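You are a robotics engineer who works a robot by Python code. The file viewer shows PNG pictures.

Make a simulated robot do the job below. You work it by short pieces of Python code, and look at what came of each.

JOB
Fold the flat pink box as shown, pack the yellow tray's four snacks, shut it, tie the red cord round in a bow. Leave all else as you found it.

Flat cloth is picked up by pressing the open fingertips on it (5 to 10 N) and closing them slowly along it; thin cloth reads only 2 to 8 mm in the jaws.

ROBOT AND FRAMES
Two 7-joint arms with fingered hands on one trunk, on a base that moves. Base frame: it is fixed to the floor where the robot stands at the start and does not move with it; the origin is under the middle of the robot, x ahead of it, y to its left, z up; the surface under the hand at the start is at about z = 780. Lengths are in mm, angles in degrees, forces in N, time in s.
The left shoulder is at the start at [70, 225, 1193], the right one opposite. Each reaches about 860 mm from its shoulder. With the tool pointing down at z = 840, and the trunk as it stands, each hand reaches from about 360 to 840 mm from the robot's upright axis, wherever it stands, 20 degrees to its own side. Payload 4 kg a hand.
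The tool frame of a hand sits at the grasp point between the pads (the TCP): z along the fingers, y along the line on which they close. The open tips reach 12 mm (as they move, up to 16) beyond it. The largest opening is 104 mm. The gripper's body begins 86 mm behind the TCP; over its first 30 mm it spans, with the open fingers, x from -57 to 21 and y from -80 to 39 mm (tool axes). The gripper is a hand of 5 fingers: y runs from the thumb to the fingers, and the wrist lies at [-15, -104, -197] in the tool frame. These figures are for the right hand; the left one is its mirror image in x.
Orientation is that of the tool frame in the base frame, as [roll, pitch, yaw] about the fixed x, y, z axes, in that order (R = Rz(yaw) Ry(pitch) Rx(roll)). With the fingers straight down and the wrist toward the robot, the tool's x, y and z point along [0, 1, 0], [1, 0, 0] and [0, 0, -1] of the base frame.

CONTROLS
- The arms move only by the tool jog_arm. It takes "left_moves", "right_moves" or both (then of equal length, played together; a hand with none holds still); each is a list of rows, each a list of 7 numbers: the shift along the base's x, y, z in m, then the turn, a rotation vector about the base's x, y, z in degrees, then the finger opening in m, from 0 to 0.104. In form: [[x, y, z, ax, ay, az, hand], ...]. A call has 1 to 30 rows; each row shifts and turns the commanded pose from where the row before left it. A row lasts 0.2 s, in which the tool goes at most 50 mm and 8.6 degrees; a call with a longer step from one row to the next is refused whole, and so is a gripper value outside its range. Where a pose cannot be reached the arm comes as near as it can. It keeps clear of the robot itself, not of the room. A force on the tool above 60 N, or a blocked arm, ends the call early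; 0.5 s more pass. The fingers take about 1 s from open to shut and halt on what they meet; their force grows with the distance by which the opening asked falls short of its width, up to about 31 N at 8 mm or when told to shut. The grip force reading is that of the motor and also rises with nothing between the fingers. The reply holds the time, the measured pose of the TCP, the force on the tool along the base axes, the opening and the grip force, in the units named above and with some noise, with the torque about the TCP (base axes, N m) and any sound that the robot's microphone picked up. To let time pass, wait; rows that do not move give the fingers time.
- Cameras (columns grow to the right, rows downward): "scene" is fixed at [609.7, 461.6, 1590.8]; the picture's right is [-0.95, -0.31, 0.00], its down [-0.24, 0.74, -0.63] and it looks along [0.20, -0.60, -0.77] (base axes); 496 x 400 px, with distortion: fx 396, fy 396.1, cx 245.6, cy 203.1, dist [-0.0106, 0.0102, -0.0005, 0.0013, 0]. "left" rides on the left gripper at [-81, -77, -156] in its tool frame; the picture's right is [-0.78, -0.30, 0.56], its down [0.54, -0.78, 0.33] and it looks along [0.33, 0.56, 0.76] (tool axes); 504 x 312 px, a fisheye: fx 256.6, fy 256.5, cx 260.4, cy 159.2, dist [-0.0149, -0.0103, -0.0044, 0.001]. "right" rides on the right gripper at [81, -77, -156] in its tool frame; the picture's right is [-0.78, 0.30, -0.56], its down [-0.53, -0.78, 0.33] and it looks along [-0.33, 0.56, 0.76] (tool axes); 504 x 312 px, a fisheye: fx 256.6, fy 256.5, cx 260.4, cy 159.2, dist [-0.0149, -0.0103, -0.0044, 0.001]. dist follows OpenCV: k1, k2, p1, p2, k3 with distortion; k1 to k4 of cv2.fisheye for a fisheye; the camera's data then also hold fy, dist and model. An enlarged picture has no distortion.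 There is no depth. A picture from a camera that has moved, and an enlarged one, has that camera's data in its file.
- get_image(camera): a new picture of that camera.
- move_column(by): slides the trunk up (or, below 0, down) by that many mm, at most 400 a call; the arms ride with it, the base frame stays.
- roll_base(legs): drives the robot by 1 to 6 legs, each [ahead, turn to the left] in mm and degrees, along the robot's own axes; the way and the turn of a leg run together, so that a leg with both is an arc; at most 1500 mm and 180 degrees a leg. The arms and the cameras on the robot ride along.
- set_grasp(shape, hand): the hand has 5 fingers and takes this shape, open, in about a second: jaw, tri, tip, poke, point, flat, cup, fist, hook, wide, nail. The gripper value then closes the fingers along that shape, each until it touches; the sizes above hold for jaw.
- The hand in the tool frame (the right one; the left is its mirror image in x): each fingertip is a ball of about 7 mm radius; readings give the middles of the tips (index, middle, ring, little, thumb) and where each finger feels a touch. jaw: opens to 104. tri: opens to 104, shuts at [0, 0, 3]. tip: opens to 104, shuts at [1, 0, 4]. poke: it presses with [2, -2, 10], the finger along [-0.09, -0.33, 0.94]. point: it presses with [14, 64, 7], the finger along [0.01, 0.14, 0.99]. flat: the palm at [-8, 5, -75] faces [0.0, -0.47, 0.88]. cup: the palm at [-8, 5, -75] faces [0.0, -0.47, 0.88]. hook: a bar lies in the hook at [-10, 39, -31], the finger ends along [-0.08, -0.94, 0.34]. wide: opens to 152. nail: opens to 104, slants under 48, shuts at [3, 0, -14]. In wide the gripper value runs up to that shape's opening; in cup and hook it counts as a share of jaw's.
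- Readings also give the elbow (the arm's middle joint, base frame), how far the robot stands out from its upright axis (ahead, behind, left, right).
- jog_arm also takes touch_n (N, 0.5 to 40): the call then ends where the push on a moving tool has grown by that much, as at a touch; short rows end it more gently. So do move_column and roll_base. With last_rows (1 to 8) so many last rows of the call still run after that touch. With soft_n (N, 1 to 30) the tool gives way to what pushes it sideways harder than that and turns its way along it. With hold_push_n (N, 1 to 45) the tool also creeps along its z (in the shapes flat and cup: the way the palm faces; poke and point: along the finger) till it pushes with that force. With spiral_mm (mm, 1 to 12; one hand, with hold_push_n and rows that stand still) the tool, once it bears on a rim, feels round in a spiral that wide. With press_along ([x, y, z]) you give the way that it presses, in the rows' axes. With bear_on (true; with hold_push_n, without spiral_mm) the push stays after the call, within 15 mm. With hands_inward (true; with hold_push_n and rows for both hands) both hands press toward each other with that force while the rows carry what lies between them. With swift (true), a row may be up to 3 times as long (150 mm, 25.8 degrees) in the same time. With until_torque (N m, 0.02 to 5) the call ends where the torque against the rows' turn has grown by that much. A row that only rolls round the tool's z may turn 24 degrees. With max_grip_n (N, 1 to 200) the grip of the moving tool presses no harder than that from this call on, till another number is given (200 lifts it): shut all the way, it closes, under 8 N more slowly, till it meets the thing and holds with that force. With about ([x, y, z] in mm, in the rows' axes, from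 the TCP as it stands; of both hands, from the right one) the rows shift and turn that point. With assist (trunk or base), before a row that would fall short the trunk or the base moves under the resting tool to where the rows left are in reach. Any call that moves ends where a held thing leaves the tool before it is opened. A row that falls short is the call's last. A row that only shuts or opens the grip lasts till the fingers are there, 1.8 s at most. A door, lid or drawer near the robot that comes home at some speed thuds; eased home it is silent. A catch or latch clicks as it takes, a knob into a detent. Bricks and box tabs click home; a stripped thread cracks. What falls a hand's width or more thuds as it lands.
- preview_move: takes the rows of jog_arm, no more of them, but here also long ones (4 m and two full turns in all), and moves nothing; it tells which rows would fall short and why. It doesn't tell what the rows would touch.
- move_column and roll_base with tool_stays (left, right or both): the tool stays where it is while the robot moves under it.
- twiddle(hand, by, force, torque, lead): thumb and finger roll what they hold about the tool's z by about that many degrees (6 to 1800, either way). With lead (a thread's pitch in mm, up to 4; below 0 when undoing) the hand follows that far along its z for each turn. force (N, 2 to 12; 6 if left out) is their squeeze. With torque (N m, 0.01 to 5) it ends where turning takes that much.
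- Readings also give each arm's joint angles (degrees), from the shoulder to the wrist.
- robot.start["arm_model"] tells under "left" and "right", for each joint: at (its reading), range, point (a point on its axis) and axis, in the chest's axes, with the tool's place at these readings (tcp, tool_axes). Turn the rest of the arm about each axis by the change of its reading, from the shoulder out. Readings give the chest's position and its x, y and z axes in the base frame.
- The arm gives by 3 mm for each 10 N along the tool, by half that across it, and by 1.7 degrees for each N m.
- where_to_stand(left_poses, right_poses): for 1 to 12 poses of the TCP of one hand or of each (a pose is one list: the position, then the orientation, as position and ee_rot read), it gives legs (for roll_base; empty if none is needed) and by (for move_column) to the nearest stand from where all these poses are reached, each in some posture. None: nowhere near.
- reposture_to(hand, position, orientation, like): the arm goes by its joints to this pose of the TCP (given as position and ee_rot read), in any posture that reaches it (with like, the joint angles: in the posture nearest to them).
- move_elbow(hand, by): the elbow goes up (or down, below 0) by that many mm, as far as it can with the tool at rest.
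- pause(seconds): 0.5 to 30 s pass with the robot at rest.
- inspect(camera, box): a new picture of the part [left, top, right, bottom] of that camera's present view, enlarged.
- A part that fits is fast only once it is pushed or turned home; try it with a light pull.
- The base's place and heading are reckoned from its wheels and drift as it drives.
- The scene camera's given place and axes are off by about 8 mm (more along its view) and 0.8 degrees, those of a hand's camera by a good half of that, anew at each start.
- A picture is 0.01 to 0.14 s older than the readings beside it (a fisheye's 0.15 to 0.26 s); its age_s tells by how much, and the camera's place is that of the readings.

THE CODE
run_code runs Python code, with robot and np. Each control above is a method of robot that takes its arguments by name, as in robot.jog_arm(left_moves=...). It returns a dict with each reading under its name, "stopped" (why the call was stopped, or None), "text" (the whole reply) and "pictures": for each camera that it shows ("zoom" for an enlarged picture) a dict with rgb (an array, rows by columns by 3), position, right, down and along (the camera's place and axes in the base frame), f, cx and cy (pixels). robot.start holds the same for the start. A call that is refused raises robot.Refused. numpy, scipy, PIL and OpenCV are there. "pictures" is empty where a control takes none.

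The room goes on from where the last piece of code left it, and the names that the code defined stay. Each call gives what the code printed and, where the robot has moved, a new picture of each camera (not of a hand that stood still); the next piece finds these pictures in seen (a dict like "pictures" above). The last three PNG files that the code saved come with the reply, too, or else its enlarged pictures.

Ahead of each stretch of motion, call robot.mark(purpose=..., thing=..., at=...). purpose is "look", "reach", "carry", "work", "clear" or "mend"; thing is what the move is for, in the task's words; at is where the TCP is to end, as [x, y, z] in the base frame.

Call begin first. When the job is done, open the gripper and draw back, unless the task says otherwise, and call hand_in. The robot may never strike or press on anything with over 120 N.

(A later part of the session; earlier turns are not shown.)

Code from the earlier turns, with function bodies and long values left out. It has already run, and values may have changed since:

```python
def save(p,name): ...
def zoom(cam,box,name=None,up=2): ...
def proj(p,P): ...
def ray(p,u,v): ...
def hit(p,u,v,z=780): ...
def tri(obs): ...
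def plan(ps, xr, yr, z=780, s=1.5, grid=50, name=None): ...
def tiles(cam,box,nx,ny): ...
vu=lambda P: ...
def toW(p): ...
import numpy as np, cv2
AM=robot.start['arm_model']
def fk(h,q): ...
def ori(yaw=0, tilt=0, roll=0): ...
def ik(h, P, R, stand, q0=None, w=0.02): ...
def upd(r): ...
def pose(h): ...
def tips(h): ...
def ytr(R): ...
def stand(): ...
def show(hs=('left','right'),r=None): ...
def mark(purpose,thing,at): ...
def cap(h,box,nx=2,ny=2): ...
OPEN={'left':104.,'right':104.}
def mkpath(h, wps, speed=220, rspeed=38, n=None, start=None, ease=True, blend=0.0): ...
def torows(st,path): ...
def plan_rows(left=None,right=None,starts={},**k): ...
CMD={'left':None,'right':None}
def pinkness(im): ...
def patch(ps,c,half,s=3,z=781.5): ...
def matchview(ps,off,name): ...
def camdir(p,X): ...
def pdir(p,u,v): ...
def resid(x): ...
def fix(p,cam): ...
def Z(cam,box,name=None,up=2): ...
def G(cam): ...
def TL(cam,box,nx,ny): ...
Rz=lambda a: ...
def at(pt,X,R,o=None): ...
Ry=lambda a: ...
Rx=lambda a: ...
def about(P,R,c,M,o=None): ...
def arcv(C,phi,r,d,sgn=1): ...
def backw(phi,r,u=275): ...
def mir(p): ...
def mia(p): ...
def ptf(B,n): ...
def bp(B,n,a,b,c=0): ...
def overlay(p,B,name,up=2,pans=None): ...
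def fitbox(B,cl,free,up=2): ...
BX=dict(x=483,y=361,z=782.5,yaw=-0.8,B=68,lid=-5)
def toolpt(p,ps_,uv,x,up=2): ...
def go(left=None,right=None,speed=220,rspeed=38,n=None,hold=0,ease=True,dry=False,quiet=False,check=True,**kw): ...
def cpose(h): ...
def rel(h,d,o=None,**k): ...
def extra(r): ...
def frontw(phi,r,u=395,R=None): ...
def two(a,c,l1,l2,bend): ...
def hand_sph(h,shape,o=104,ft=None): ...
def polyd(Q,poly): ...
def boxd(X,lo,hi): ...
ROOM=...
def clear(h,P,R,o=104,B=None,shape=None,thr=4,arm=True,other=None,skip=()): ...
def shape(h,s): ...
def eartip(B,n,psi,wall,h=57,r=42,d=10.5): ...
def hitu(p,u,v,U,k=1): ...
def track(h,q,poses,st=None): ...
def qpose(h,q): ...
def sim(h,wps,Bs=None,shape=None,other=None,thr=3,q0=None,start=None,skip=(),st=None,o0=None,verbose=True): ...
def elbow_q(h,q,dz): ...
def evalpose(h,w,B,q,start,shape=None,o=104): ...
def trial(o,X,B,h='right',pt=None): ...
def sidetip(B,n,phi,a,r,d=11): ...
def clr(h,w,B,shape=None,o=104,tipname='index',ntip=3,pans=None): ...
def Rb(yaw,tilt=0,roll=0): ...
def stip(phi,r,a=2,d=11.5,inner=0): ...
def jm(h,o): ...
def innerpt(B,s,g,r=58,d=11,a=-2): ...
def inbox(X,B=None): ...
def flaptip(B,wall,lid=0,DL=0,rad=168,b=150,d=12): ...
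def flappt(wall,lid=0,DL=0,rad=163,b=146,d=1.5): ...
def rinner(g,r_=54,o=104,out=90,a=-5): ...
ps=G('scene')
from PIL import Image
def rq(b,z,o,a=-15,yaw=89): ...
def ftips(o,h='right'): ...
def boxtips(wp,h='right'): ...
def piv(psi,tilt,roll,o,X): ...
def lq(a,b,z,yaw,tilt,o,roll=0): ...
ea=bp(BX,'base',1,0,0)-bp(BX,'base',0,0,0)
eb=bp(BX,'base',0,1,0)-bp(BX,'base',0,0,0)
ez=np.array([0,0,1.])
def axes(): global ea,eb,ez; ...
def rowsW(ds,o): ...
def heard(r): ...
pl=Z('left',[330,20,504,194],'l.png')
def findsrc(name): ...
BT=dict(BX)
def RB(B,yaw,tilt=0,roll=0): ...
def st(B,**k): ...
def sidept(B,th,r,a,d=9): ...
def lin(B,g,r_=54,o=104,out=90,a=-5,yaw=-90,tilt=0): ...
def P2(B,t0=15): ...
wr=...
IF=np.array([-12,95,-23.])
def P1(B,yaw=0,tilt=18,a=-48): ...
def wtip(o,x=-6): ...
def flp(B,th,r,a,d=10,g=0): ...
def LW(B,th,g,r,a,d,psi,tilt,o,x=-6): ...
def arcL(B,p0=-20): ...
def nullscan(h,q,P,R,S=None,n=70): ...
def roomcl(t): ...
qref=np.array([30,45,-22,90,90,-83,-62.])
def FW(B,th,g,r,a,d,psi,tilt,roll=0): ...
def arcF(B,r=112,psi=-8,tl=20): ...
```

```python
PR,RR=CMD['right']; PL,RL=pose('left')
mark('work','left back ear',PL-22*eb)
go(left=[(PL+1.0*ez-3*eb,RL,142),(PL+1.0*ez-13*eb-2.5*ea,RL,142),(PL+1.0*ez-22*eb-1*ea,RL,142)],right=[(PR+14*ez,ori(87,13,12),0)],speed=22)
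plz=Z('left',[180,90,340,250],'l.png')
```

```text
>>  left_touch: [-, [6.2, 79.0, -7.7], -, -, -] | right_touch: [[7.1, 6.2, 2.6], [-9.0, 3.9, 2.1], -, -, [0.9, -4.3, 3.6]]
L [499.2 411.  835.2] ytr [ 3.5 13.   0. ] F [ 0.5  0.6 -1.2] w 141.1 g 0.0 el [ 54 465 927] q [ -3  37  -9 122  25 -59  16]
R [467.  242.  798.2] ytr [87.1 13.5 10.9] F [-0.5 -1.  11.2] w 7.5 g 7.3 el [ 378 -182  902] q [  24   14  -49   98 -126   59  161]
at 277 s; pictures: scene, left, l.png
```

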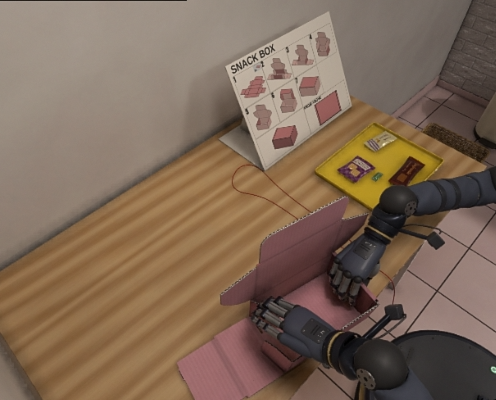

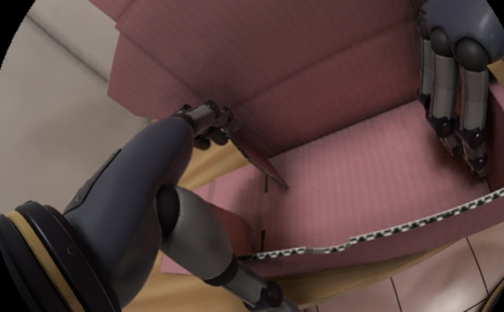

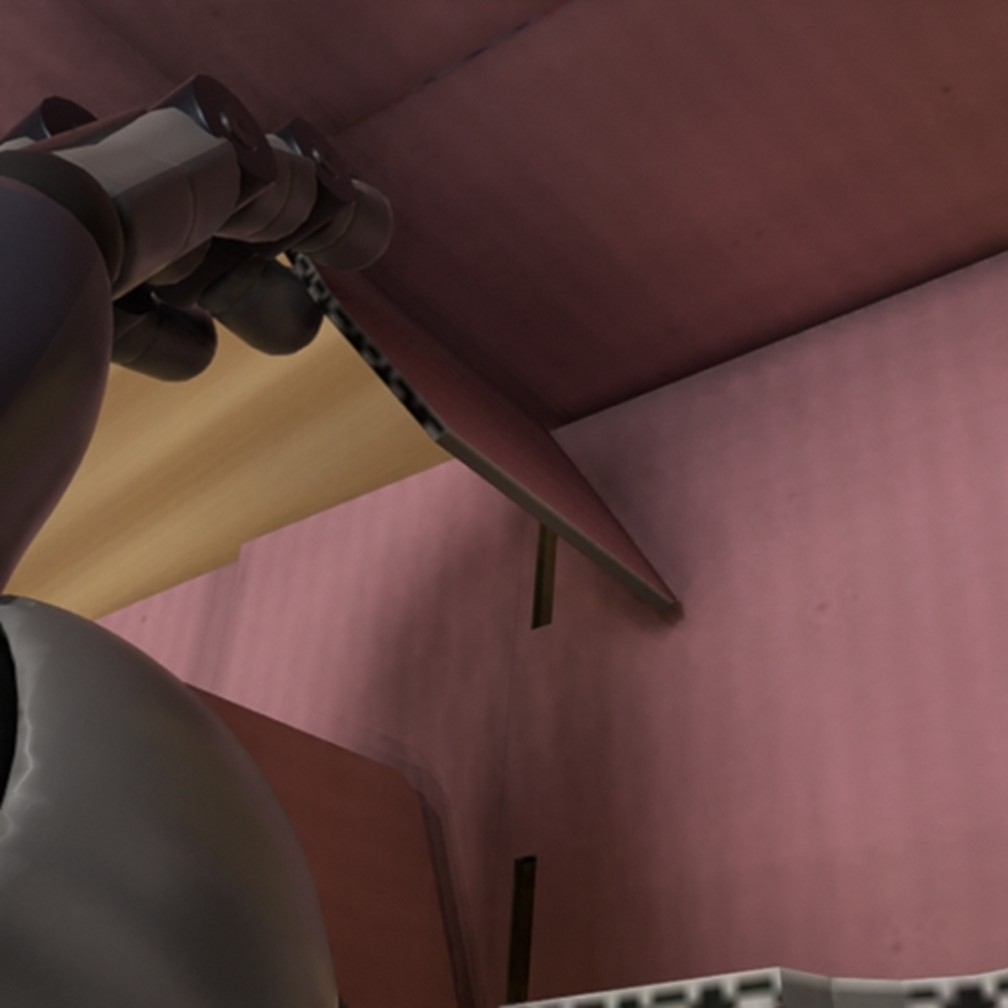

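```python
def Tbox(B,beta=0,lift=0):
    Rm=Rz(B['yaw']); t=np.array([B['x'],B['y'],B['z']]); piv_=np.array([0,-109.5,-3.])
    Rt=Rx(beta); return Rm@Rt, t+Rm@(piv_-Rt@piv_)+[0,0,lift]
print(np.round(Rx(10)@[0,1,0],2))
R0b,t0b=Tbox(BX); PR,RR=pose('right'); PR=PR+1.0*ez; RR=ori(87,13,11.5)
relP=R0b.T@(PR-t0b); relR=R0b.T@RR; print(relP)
def rhand(B,beta=0,lift=0,dz=0):
    Rm,t=Tbox(B,beta,lift); return (t+Rm@relP+[0,0,dz],Rm@relR,0)
BT2=st(BX,x=582,y=296,yaw=22,SL=0,IL=0,BL=80,B=87)
Bm=st(BX,x=540,y=318,yaw=4)
wr=[rhand(BX,0,1),rhand(BX,2,2),rhand(Bm,6,3),rhand(BT2,7,1.5)]
PL,RL=pose('left')
hov=at(IF,bp(BT2,'base',-104,220,20),RB(BT2,-8,20),104)
wl=[(PL+35*ez-6*ea,RL,146),(PL+62*ez-25*ea,RL,146),(np.array([400,450,870.]),ori(10,16),130),(hov[0],hov[1],104)]
sim('left',wl,None,'wide'); sim('right',wr,None,'jaw')
mark('reach','left side wall',hov[0])
go(left=wl[:2],right=wr[:1],speed=110,max_grip_n=16,quiet=True,ease=False)
mark('carry','box',wr[-1][0])
r=go(left=wl[2:],right=wr[1:],speed=110,rspeed=22)
shape('left','flat')
ps=G('scene'); Image.fromarray(ps['rgb']).resize((992,800),Image.LANCZOS).save('s.png')
pl=G('left'); Image.fromarray(pl['rgb']).resize((1008,624),Image.LANCZOS).save('l.png')
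pr2=Z('right',[160,0,400,240],'r2.png')
```

```text
[0.   0.98 0.17]
[ -21.72181429 -106.55773658   16.2       ]
Traceback (most recent call last):
  File "code145", line 10, in <module>
    BT2=st(BX,x=582,y=296,yaw=22,SL=0,IL=0,BL=80,B=87)
TypeError: st() got multiple values for argument 'B'
at 277 s; pictures: none, as the robot has not moved
```

```python
def st(B0,**k): C=dict(B0); C.update(k); return C
BT2=st(BX,x=582,y=296,yaw=22,SL=0,IL=0,BL=80,B=87)
Bm=st(BX,x=540,y=318,yaw=4)
wr=[rhand(BX,0,1),rhand(BX,2,2),rhand(Bm,6,3),rhand(BT2,7,1.5)]
PL,RL=pose('left')
hov=at(IF,bp(BT2,'base',-104,220,20),RB(BT2,-8,20),104)
wl=[(PL+35*ez-6*ea,RL,146),(PL+62*ez-25*ea,RL,146),(np.array([400,450,870.]),ori(10,16),130),(hov[0],hov[1],104)]
sim('left',wl,None,'wide'); sim('right',wr,None,'jaw')
go(left=wl,right=wr,dry=True);
```

```text
0 [493 412 870] q [ -1  39  -7 126  28 -64  18] el [ 59 475 936]  
  1 [475 417 897] q [ -3  42  -3 131  32 -67  19] el [ 48 487 948]  
  2 [400 450 870] q [-29  40  14 137  28 -53  19] el [-59 453 967]  
  3 [321 453 749] q [-48  27  12 124  19 -21  10] el [-136  365  982]  
  0 [467 242 800] q [  25   14  -49   99 -126   60  161] el [ 379 -183  904]  
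  1 [467 241 801] q [  24   14  -48   99 -125   58  160] el [ 375 -189  902]  
  2 [526 208 802] q [ 33  16 -45  82 -97  67 127] el [ 422 -185  932]  
  3 [603 187 801] q [ 51   6 -44  42 -86  87  96] el [ 482 -111  998]  
8 rows: every row is in reach
at 277 s; pictures: scene
```

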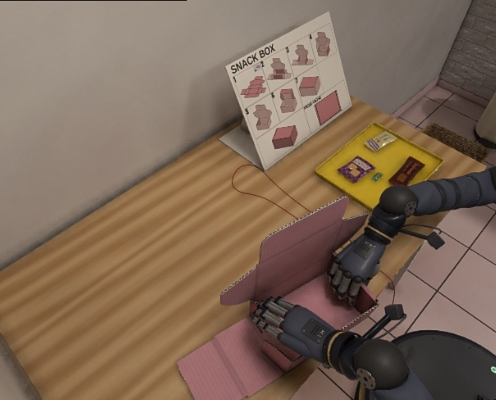

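```python
mark('reach','left side wall',hov[0])
go(left=wl[:2],right=wr[:1],speed=110,max_grip_n=16,quiet=True,ease=False)
mark('carry','box',wr[-1][0])
r=go(left=wl[2:],right=wr[1:],speed=110,rspeed=22)
shape('left','flat')
ps=G('scene'); Image.fromarray(ps['rgb']).resize((992,800),Image.LANCZOS).save('s.png')
pl=G('left'); Image.fromarray(pl['rgb']).resize((1008,624),Image.LANCZOS).save('l.png')
pr2=Z('right',[160,0,400,240],'r2.png')
```

```text
>>  right_touch: [[6.9, 6.8, 3.7], [-9.8, 4.3, 3.0], [-26.0, 1.8, -2.3], -, [1.4, -4.6, 3.4]]
L [321.6 452.5 751.8] ytr [13.7 20.1 -0.1] F [-0.1  0.2  0.6] w 100.7 g 0.0 el [-133  367  987] q [-48  27  13 124  20 -21  10]
R [602.2 187.6 800.5] ytr [123.3  20.4   9.8] F [-0.6  0.1  0.2] w 5.3 g 16.2 el [ 482 -115  997] q [ 51   7 -45  44 -85  87  96]
  >>  right_touch: [[7.1, 6.7, 3.8], [-9.9, 4.5, 2.6], [-25.6, 1.9, -2.2], [-48.1, 12.7, -71.8], [1.4, -3.5, 3.4]]
left flat 0.0 [[-10.9, 92.8, -21.3], [11.3, 100.8, -15.4], [32.6, 95.1, -20.4], [52.6, 70.7, -30.2], [-48.0, 52.3, -44.7]]
at 282 s; pictures: scene, right, left, s.png, l.png, r2.png
```

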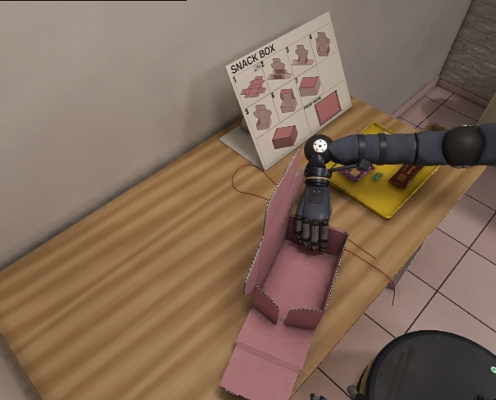

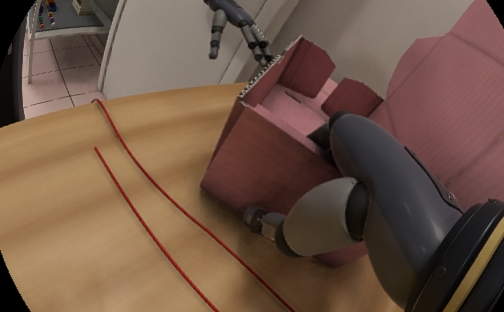

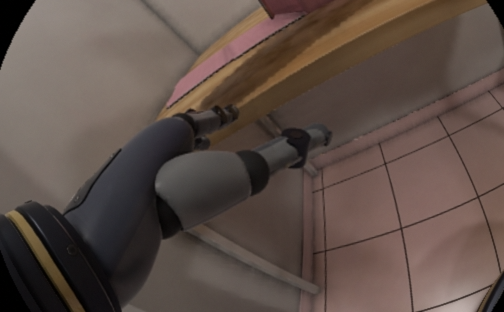

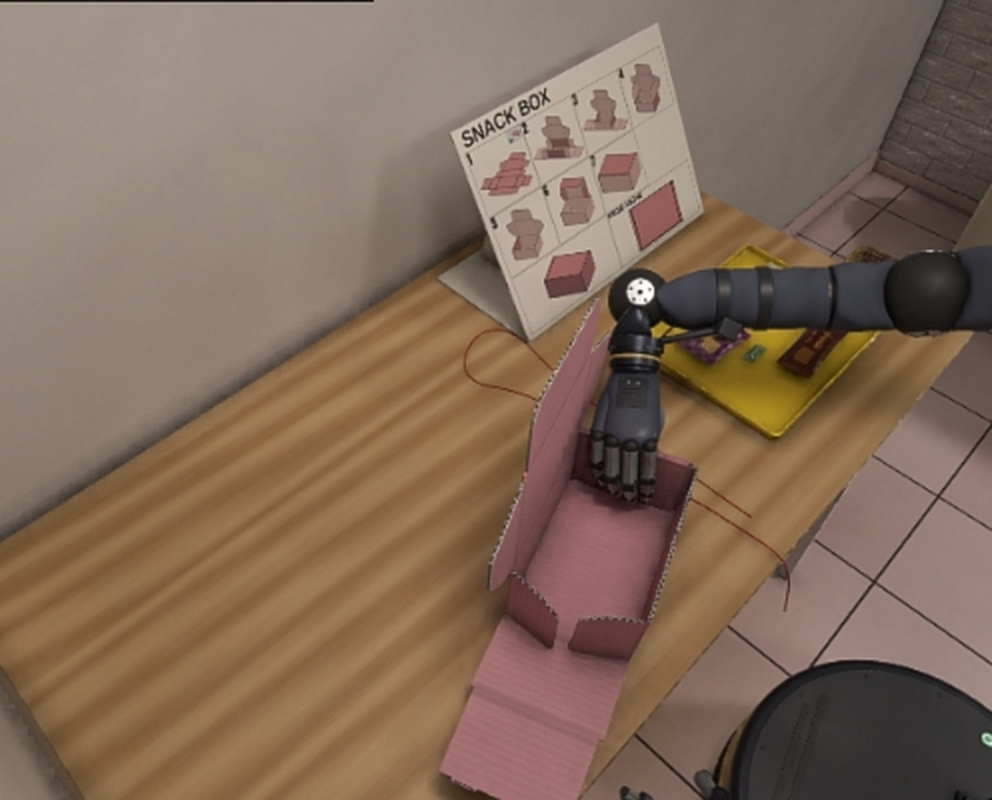

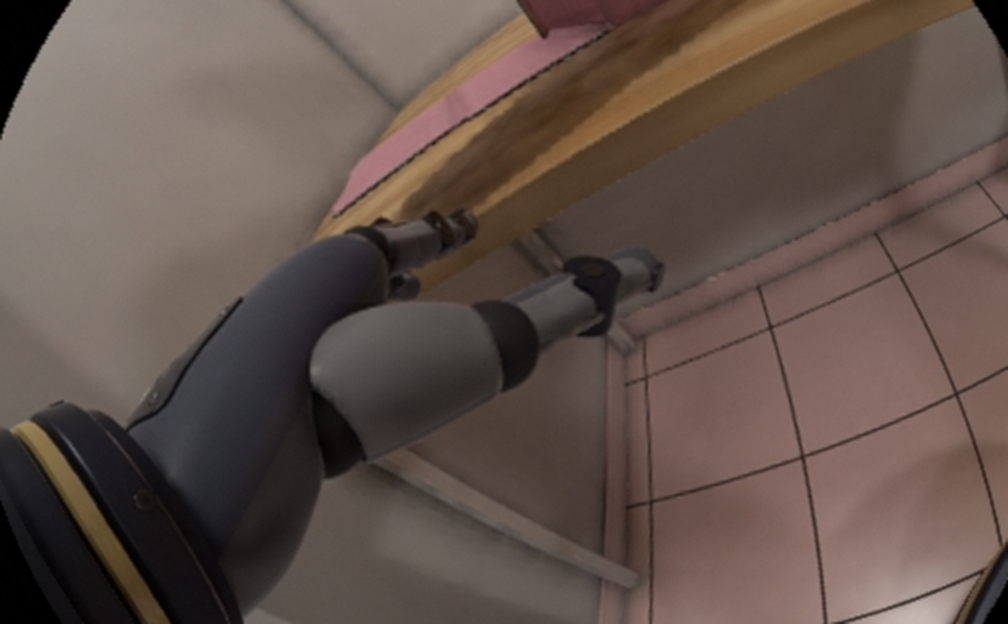

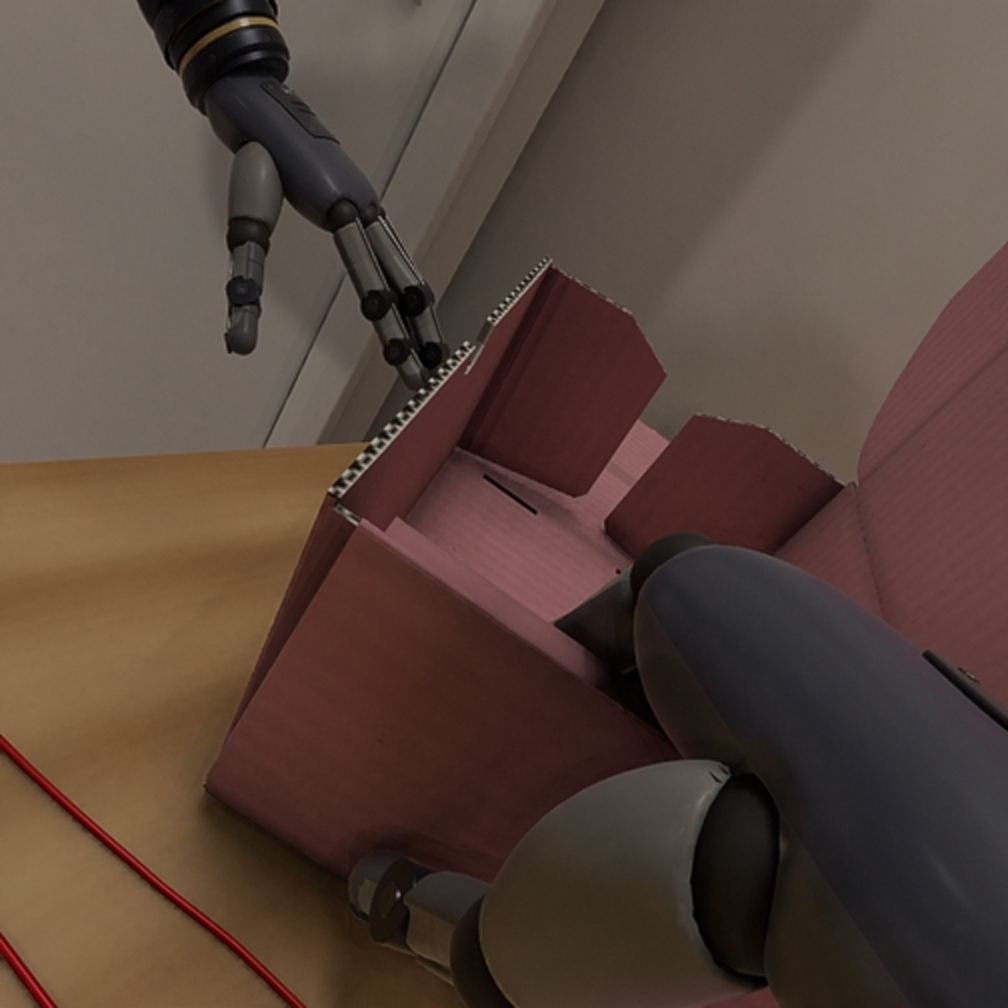

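```python
B2=st(BT2,roll=6,pitch=0,z=796,F=86)
cl=[(ps,(443,770),'IL',(62,279.5)),(ps,(472,684),'SL',(68.5,192)),(ps,(607,738),'SL',(-68.5,192)),(ps,(693,467),'F',(-150.5,-105.3)),(ps,(645,622),'F',(-150.5,105.3)),
    (pl,(335,213),'IL',(-62,279.5)),(pl,(610,27),'base',(-67.5,108)),(pr2,(550,262),'F',(-150.5,105.3)),(pr2,(510,494),'base',(-35.3,102)),(pr2,(853,485),'B',(150.5,105.3)),(pr2,(340,492),'F',(-150.5,-105.3)),
    (pr2,(665,375),'FL',(-131,167.5)),(pr2,(695,416),'BL',(131,167.5))]
fitbox(B2,cl,['x','y','z','yaw','roll','pitch','SL','F','B','FL','BL'])
for ab in [(-68,192),(-64,220),(-62,279)]: print(np.round(bp(B2,'SL' if ab[1]<195 else 'IL',*ab),1))
print(np.round(tips('left'),1))
overlay(pl,B2,'l.png')
```

```text
{'x': 580.8, 'y': 294.5, 'z': 796.0, 'yaw': 23.0, 'roll': 6.5, 'pitch': 1.3, 'SL': 1.5, 'F': 86.3, 'B': 90.8, 'FL': 71.4, 'BL': 69.0} res [3.2 0.6 1.4 3.2 3.5 3.8 2.7 2.  1.7 0.5 2.3 1.8 0.2]
[444.4 443.6 821.6]
[437.3 470.7 825.4]
[416.6 525.3 833.7]
[[401.9 460.9 803.8]
 [405.9 484.7 800.9]
 [394.  503.7 803.6]
 [363.8 516.9 804.5]
 [366.  413.9 812. ]]
at 282 s; pictures: l.png
```

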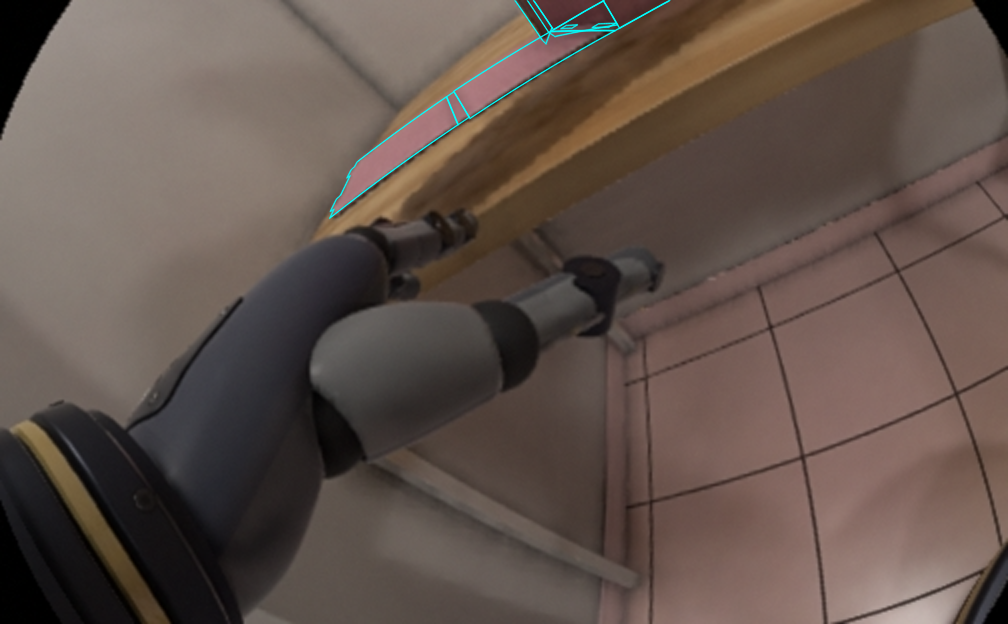

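```python
pz=Z('scene',[245,275,335,345],'z.png')
overlay(pz,B2,'z2.png')
```

```text
at 282 s; pictures: z.png, z2.png
```

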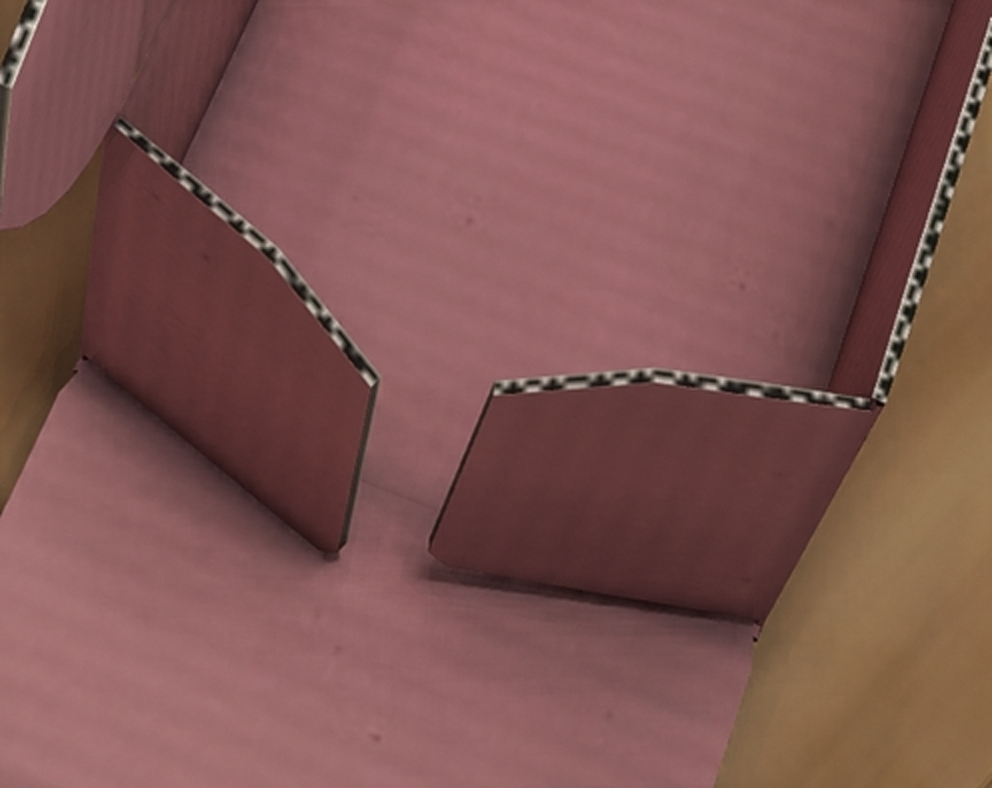

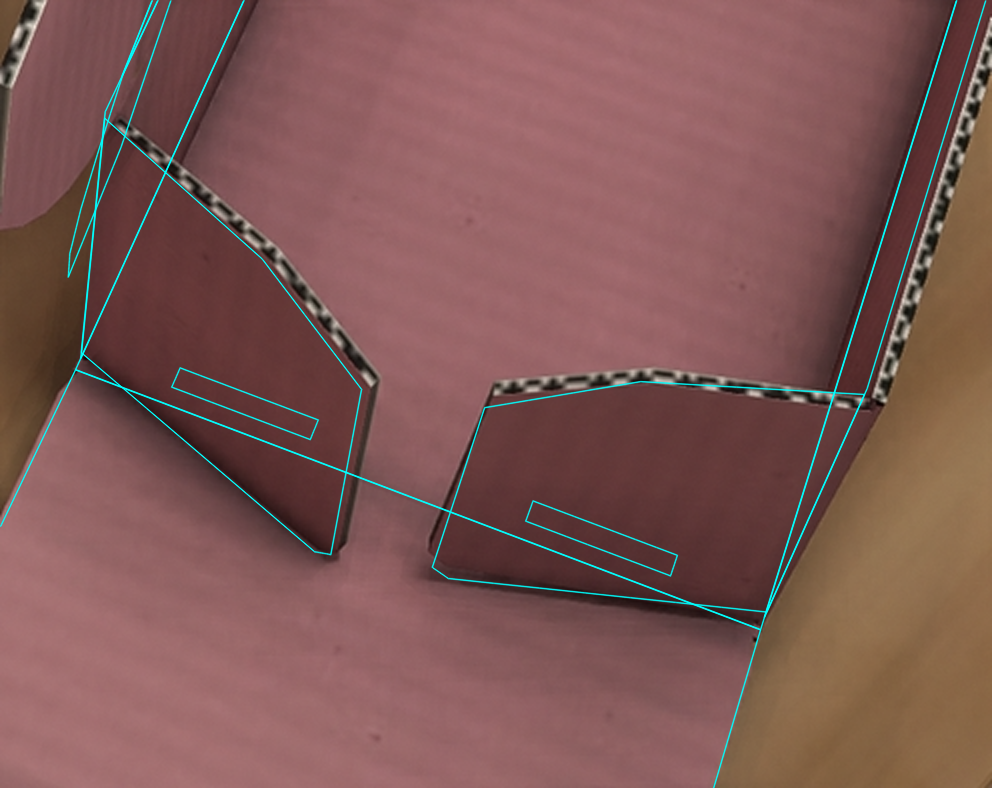

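```python
BN=st(BT2,x=581,y=294.5,yaw=23,F=86,B=88,FL=75,BL=71)
IF=np.array([-11,93,-21.5])
W,Bs=arcF(BN,r=112,psi=-9,tl=20)
mark('work','left side wall',W[-1][0])
go(left=[W[1]],speed=80,quiet=True)
r=go(left=[(W[1][0]+2*ez,W[1][1],104)],right=[rhand(BT2,2,0),rhand(BT2,0,0,-9)],speed=25,rspeed=8,max_grip_n=12)
BX=st(BN); axes()
r=go(left=[W[2],FW(BN,40,0,112,-36,15,-14,17.5)[0]],speed=25,touch_n=3.5)
pz=Z('scene',[215,265,335,375],'z.png')
```

```text
>>  left_touch: [-, [8.6, 83.4, -48.1], -, -, -] | right_touch: [[7.1, 6.0, 4.3], [-10.5, 2.9, 2.2], [-27.7, 1.5, -0.4], -, [2.2, -3.3, 3.0]]
L [380.8 474.7 744.4] ytr [14.3 20.2 -0.2] F [ 0.3 -0.4 -0.3] w 0.0 g 0.0 el [-82 391 946] q [-34  29   9 118  20 -27  11]
R [602.9 190.  797.6] ytr [121.7  13.3  10.8] F [-0.2 -2.5 13.2] w 5.9 g 12.3 el [ 485 -109 1004] q [ 52   6 -49  46 -89  85 101]
  >>  left_touch: [[-15.3, 84.6, -45.4], -, -, -, -] | right_touch: [[6.8, 6.1, 4.2], [-10.7, 2.9, 2.6], [-30.0, 4.4, 5.6], -, [2.0, -4.8, 2.4]]
L [386.5 463.9 793. ] ytr [ 9.  17.5  0.3] F [-0.9 -0.8 -0.5] w 0.0 g 0.1 el [-84 434 972] q [-35  38  10 126  26 -36  13]
at 290 s; pictures: scene, right, left, z.png
```

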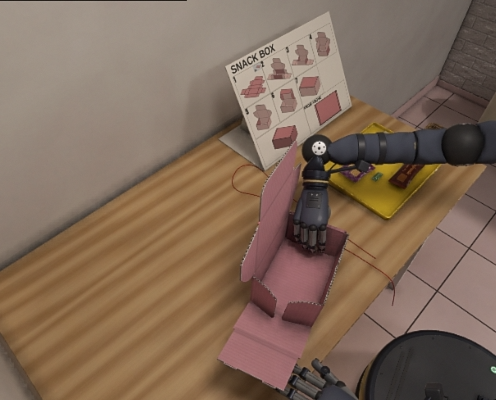

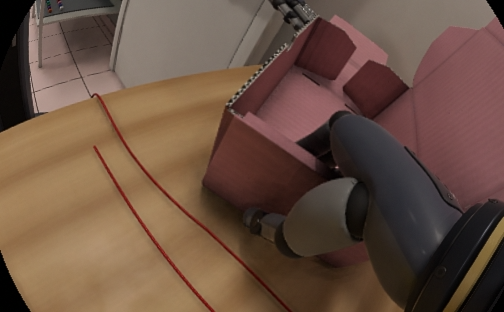

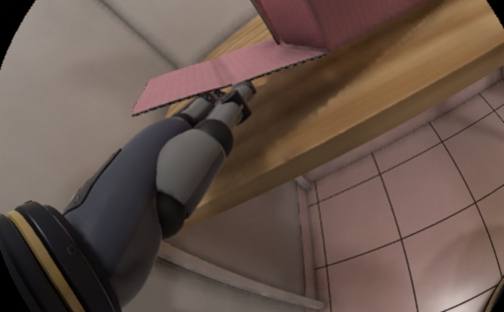

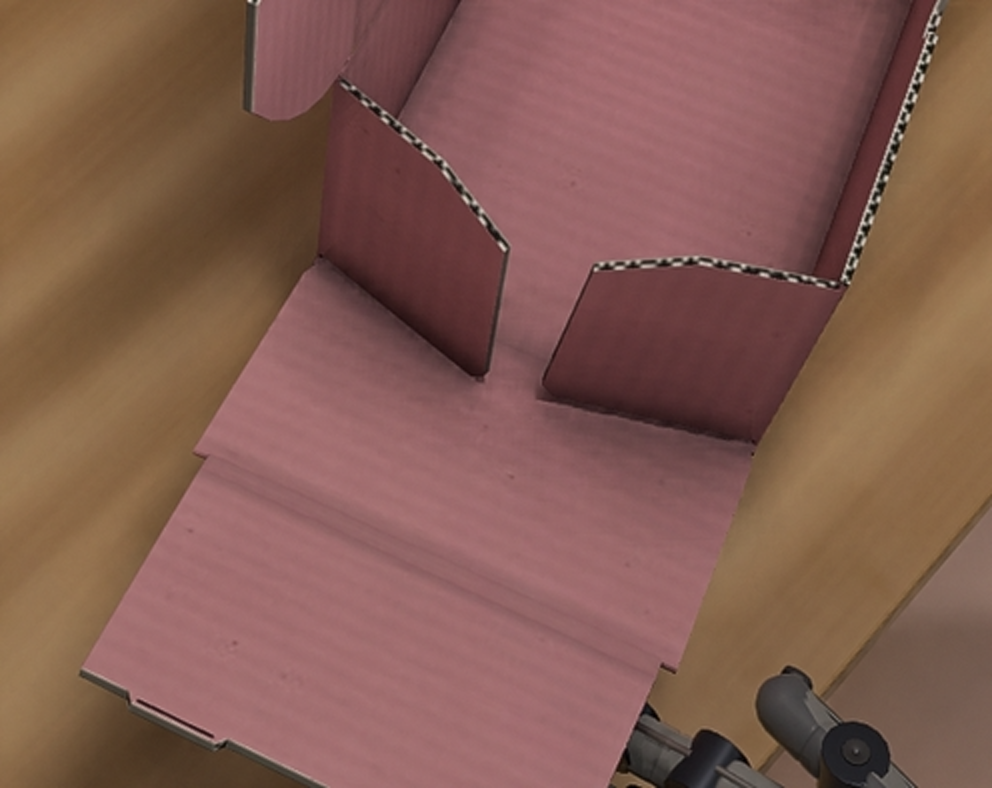

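```python
plz=Z('left',[120,0,380,160],'l.png')
pr2=Z('right',[160,0,420,260],'r2.png')
ps=Z('scene',[210,200,380,390],'s.png')
show()
```

```text
L [386.5 463.9 793. ] ytr [ 9.  17.5  0.3] F [-0.9 -0.8 -0.5] w 0.0 g 0.1 el [-84 434 972] q [-35  38  10 126  26 -36  13]
R [603.2 189.9 797.4] ytr [121.9  13.3  11. ] F [ 0.3 -2.5 12. ] w 5.8 g 11.9 el [ 488 -110 1002] q [ 52   6 -49  45 -89  85 101]
at 290 s; pictures: l.png, r2.png, s.png
```

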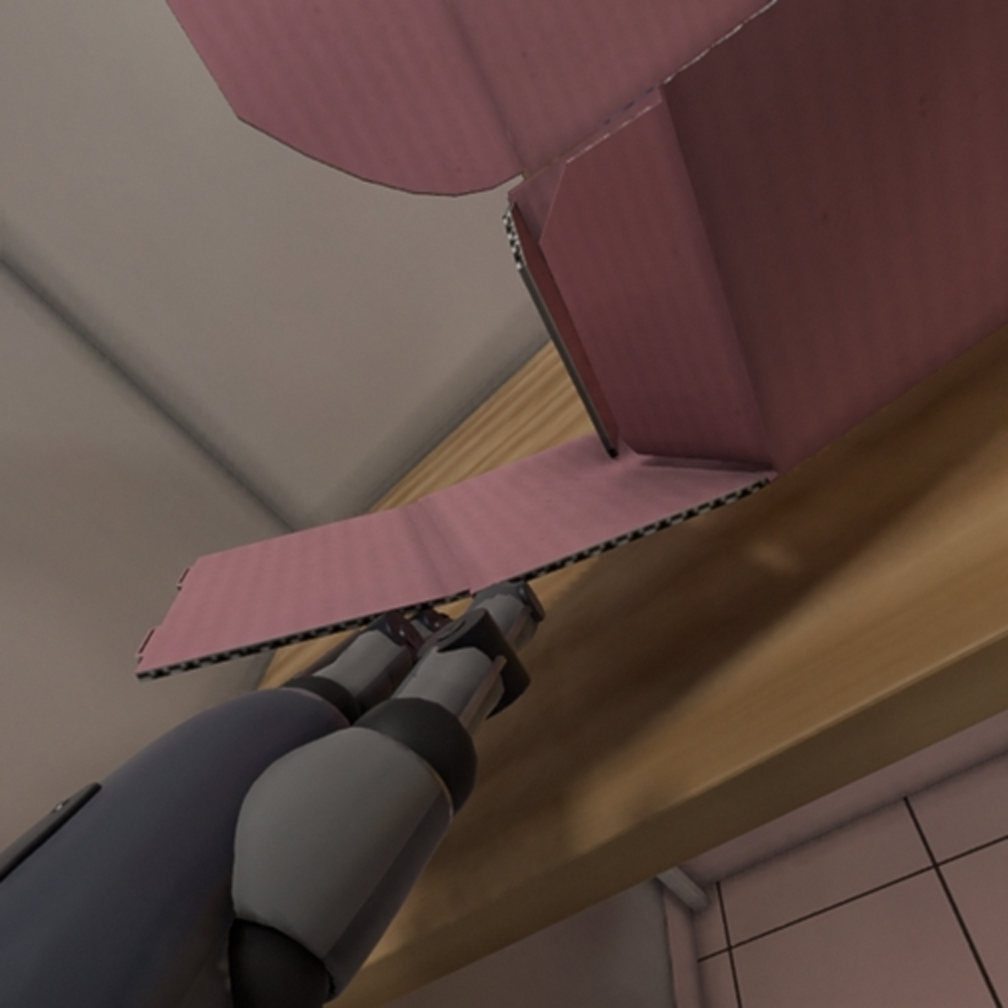

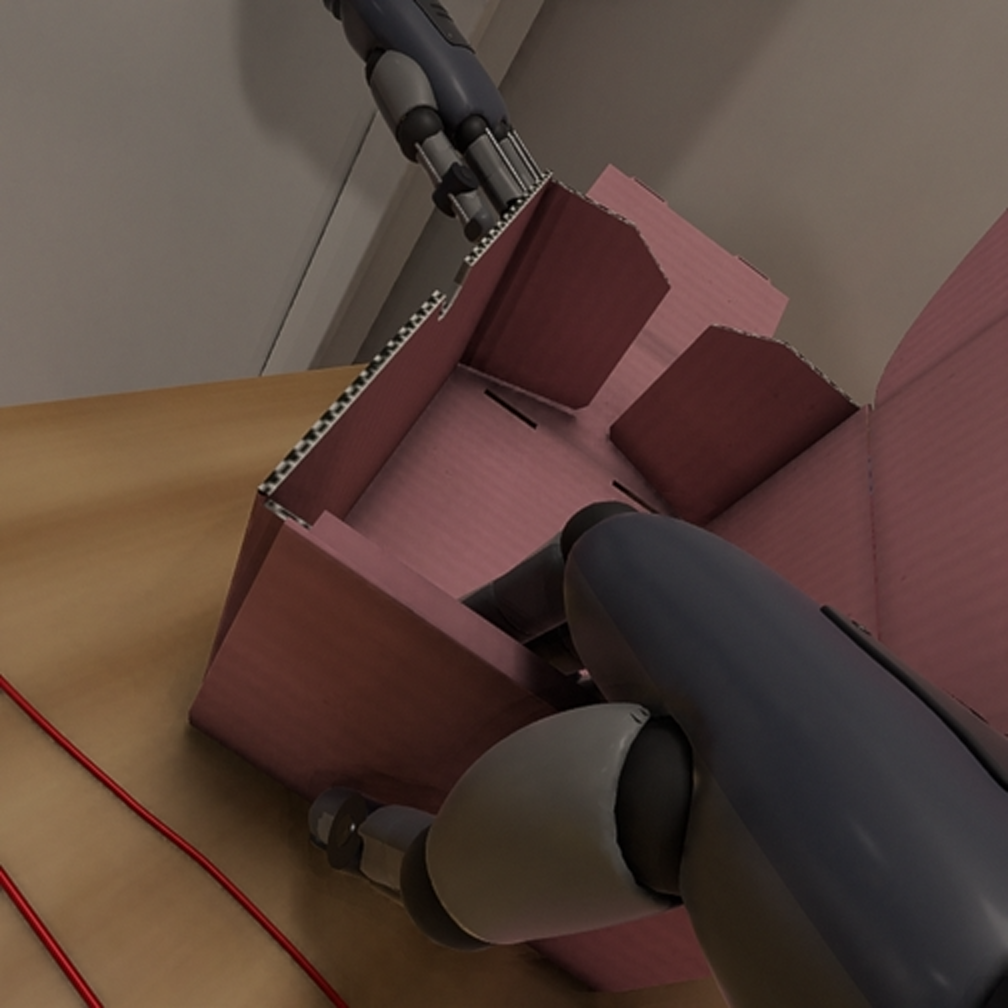

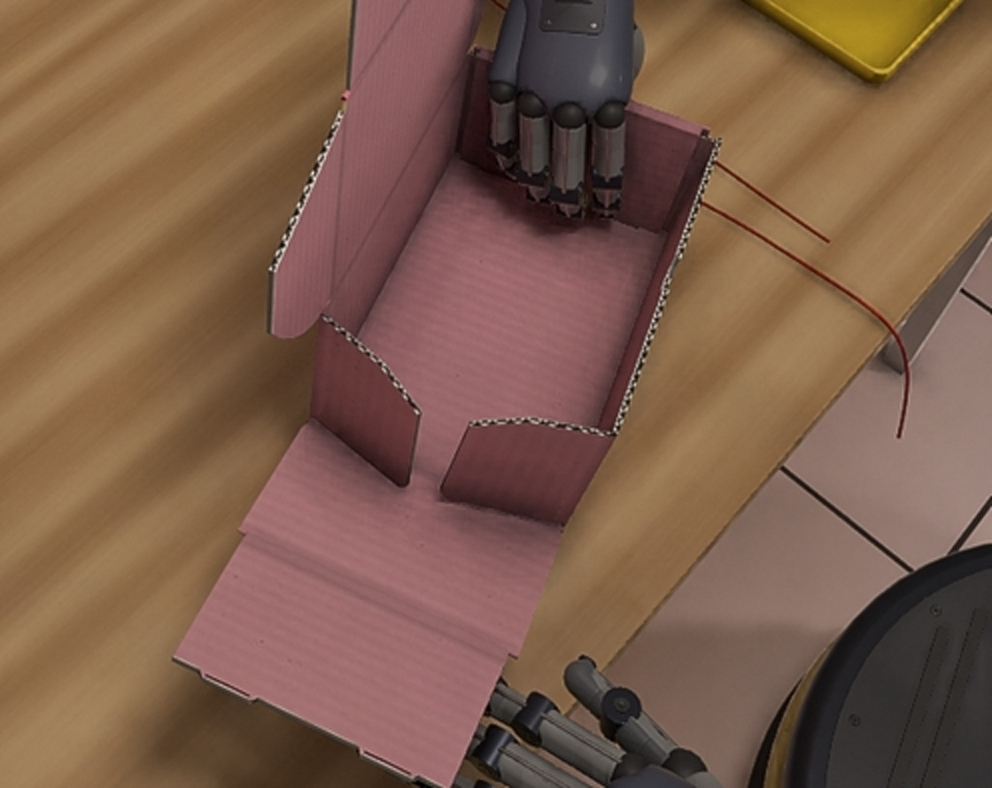

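```python
B2=st(BN,roll=10,pitch=0,z=800,SL=12)
cl=[(ps,(173,657),'IL',(62,279.5)),(ps,(240,530),'SL',(68.5,192)),(ps,(517,657),'SL',(-68.5,192)),(ps,(716,141),'F',(-150.5,-105.3)),(ps,(617,433),'F',(-150.5,105.3)),
    (plz,(137,674),'IL',(-62,279.5)),(plz,(777,474),'base',(-67.5,108)),(plz,(662,87),'F',(-150.5,105.3)),(pr2,(551,174),'F',(-150.5,105.3)),(pr2,(511,409),'base',(-35.3,102)),(pr2,(868,407),'B',(150.5,105.3)),(pr2,(265,490),'F',(-150.5,-105.3)),
    (pr2,(670,288),'FL',(-131,167.5)),(pr2,(710,327),'BL',(131,167.5))]
fitbox(B2,cl,['x','y','z','yaw','roll','pitch','SL','F','B','FL','BL'])
e=bp(B2,'base',0,-108); print(e)
BN=st(BN,yaw=B2['yaw']); c=e+108*np.array([-np.sin(np.radians(B2['yaw'])),np.cos(np.radians(B2['yaw'])),0]); BN.update(x=c[0],y=c[1]); BX=st(BN); axes(); print(BN['x'],BN['y'],BN['yaw'],inbox(pose('right')[0]))
wr=[(bp(BN,'base',-19,-107,24),RB(BN,96,8,8),40),(bp(BN,'base',-15,-103,31),RB(BN,93,0,2),104),(bp(BN,'base',-14,-101,17),RB(BN,93,-3,0),104)]
OPEN['right']=6
sim('right',wr,None,'jaw')
go(right=wr,dry=True);
```

```text
{'x': 584.9, 'y': 296.1, 'z': 800.8, 'yaw': 21.2, 'roll': 10.6, 'pitch': 0.6, 'SL': 16.8, 'F': 84.1, 'B': 89.1, 'FL': 76.4, 'BL': 68.0} res [1.7 2.5 4.2 2.5 0.9 3.3 3.9 1.  2.6 1.  0.5 1.7 0.7 0.5]
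[623.14230817 197.1032672  780.95404054]
584.0358482261418 297.77443879345435 21.229026804087038 [ -21.2 -107.4   14.4]
  0 [605 191 807] q [ 51  10 -51  57 -93  81 111] el [ 485 -130  997]  
  1 [607 196 814] q [  51   12  -55   67 -102   77  120] el [ 488 -141  999]  
  2 [608 199 800] q [  51   11  -57   67 -105   75  121] el [ 486 -138  997]  
6 rows: every row is in reach
at 290 s; pictures: scene
```

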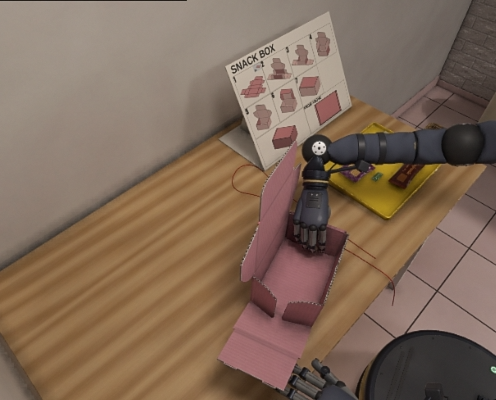

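```python
mark('work','box floor',wr[-1][0])
go(right=wr,speed=40,rspeed=14,quiet=True)
r=upd(robot.jog_arm(right_moves=rowsW([[0,0,-1]]*2+[[0,0,0]]*5,104),hold_push_n=12,bear_on=True)); CMD['right']=None; extra(r); show()
print([np.round(inbox(t),1) for t in tips('right')])
plz=Z('left',[120,0,380,160],'l.png')
ps=Z('scene',[210,200,380,390],'s.png')
```

```text
>>  left_touch: [[-16.8, 99.6, -32.6], -, -, -, -] | right_still pressing with: 12 | right_touch: [-, [-8.6, 63.2, 9.5], -, -, -] | Lmean [-0.45  0.86 -2.9 ] | Rmean [ 0.98 -3.44 11.59]
L [385.5 465.7 791.7] ytr [ 8.6 17.1  0.3] F [-0.8  0.6 -3.1] w 0.2 g 0.0 el [-83 438 972] q [-35  38  10 125  27 -36  12]
R [608.7 200.8 802.9] ytr [114.1  -1.1  -0.7] F [ 0.3 -3.4 12.4] w 94.9 g 0.1 el [ 483 -143  994] q [  50   12  -56   68 -104   74  120]
[array([-21.1, -40.8,  16.9]), array([ -4.6, -38.3,  15.3]), array([ 11.1, -37.9,  19.1]), array([ 27.8, -38.8,  38.8]), array([  -9.2, -158.3,   19.8])]
at 295 s; pictures: scene, right, l.png, s.png
```

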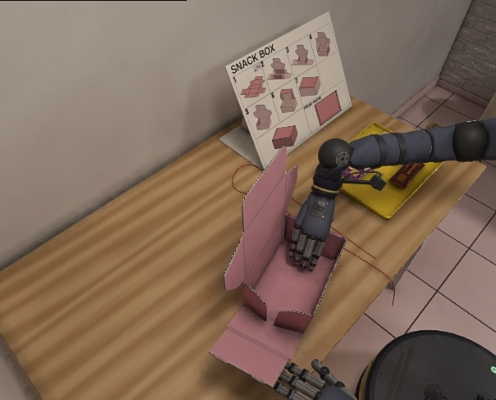

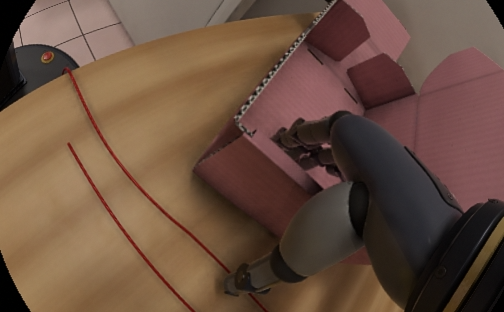

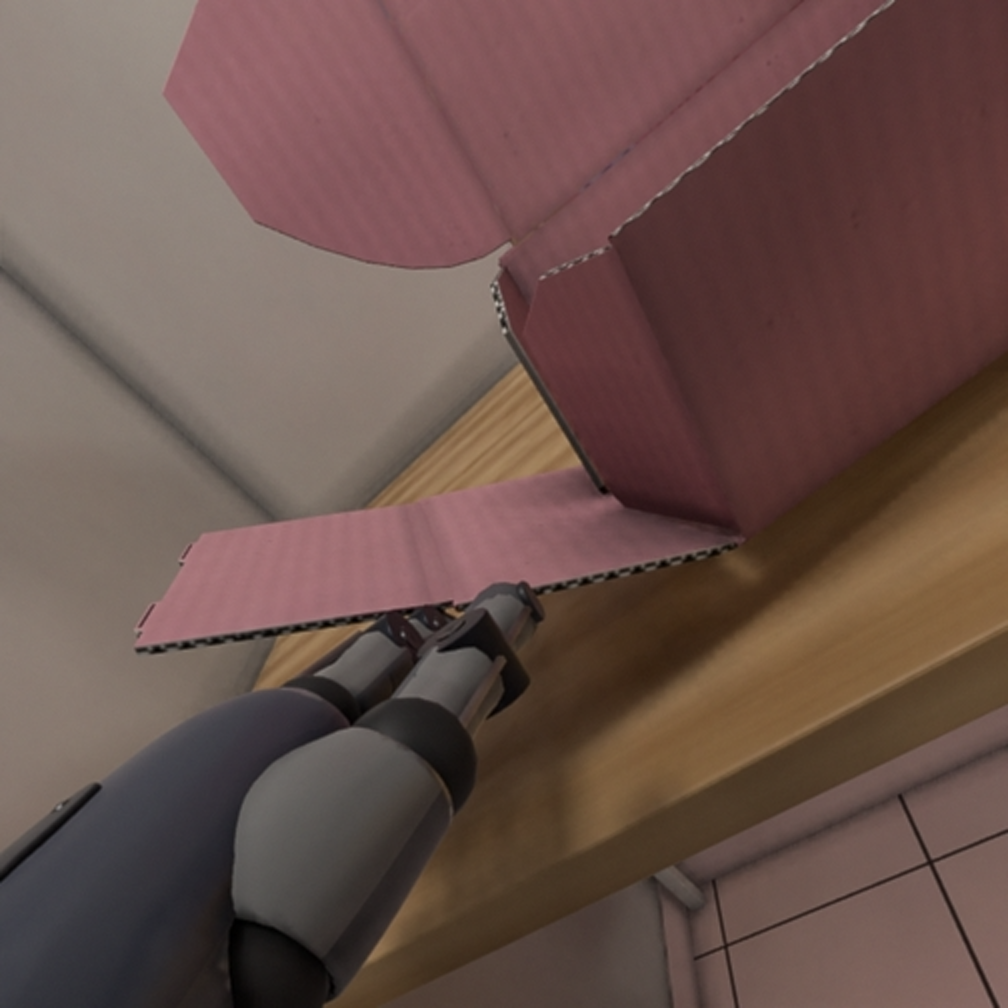

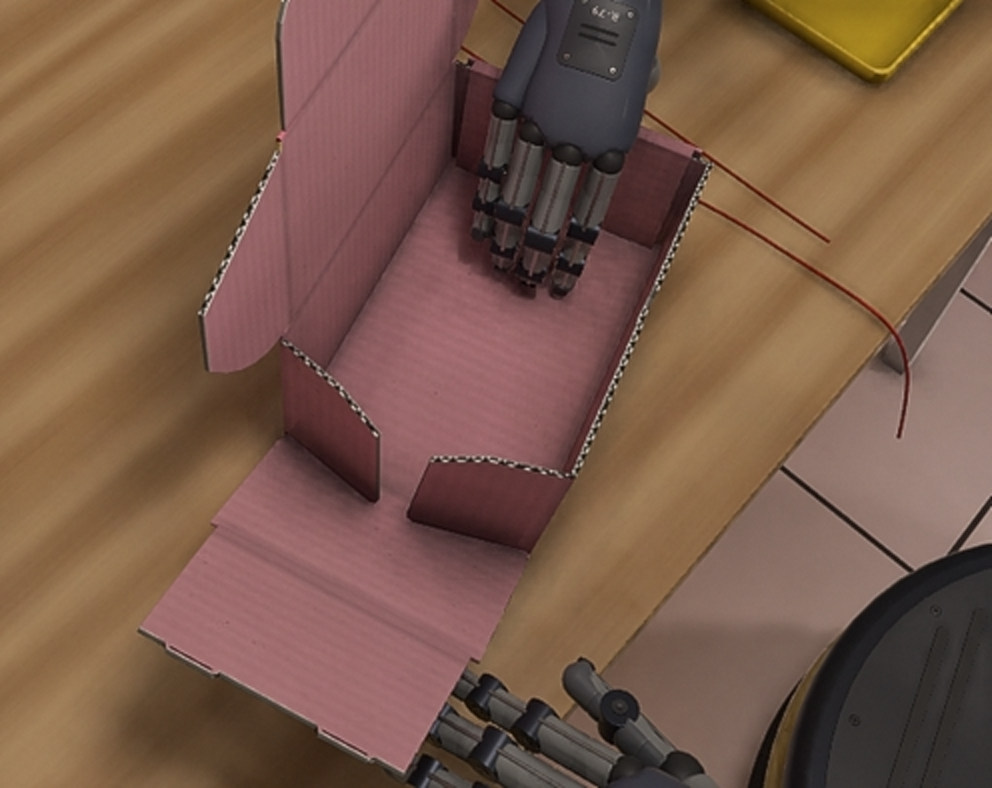

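```python
B2=st(BN,roll=6,pitch=0,z=792,SL=25,B=84)
cl=[(ps,(139,629),'IL',(62,279.5)),(ps,(211,524),'SL',(68.5,192)),(ps,(480,661),'SL',(-68.5,192)),(ps,(708,164),'F',(-150.5,-105.3)),(ps,(574,476),'F',(-150.5,105.3)),(ps,(284,340),'B',(150.5,105.3)),(ps,(283,433),'base',(67.5,108)),
    (plz,(135,648),'IL',(-62,279.5)),(plz,(743,541),'base',(-67.5,108)),(plz,(612,238),'F',(-150.5,105.3)),(plz,(500,260),'B',(150.5,105.3)),
    (ps,(432,460),'FL',(-131,167.5)),(ps,(378,434),'BL',(131,167.5)),(plz,(605,490),'BL',(71,166))]
fitbox(B2,cl,['x','y','z','yaw','roll','SL','F','B','FL','BL'])
print([np.round(inbox(t,B2),1) for t in tips('left')])
print(np.round(inbox(bp(B2,'BL',71,166),B2),1),np.round(inbox(bp(B2,'FL',-71,166),B2),1))
pr=Z('right',[330,30,420,120],'r.png')
```

```text
{'x': 586.4, 'y': 305.8, 'z': 793.5, 'yaw': 18.1, 'roll': 6.9, 'SL': 27.0, 'F': 85.2, 'B': 84.9, 'FL': 73.5, 'BL': 73.8} res [1.4 2.8 2.3 1.9 1.9 2.9 2.1 3.8 2.5 0.6 1.3 0.1 0.5 3. ]
[array([-59.4, 192.5,  29.2]), array([-45.2, 212.6,  23.3]), array([-50.6, 236.1,  22.3]), array([-72.9, 261.7,  20.8]), array([-109.9,  173.1,   39.4])]
[  9.7 122.2   8.7] [ -9.8 122.5   8.3]
at 297 s; pictures: r.png
```

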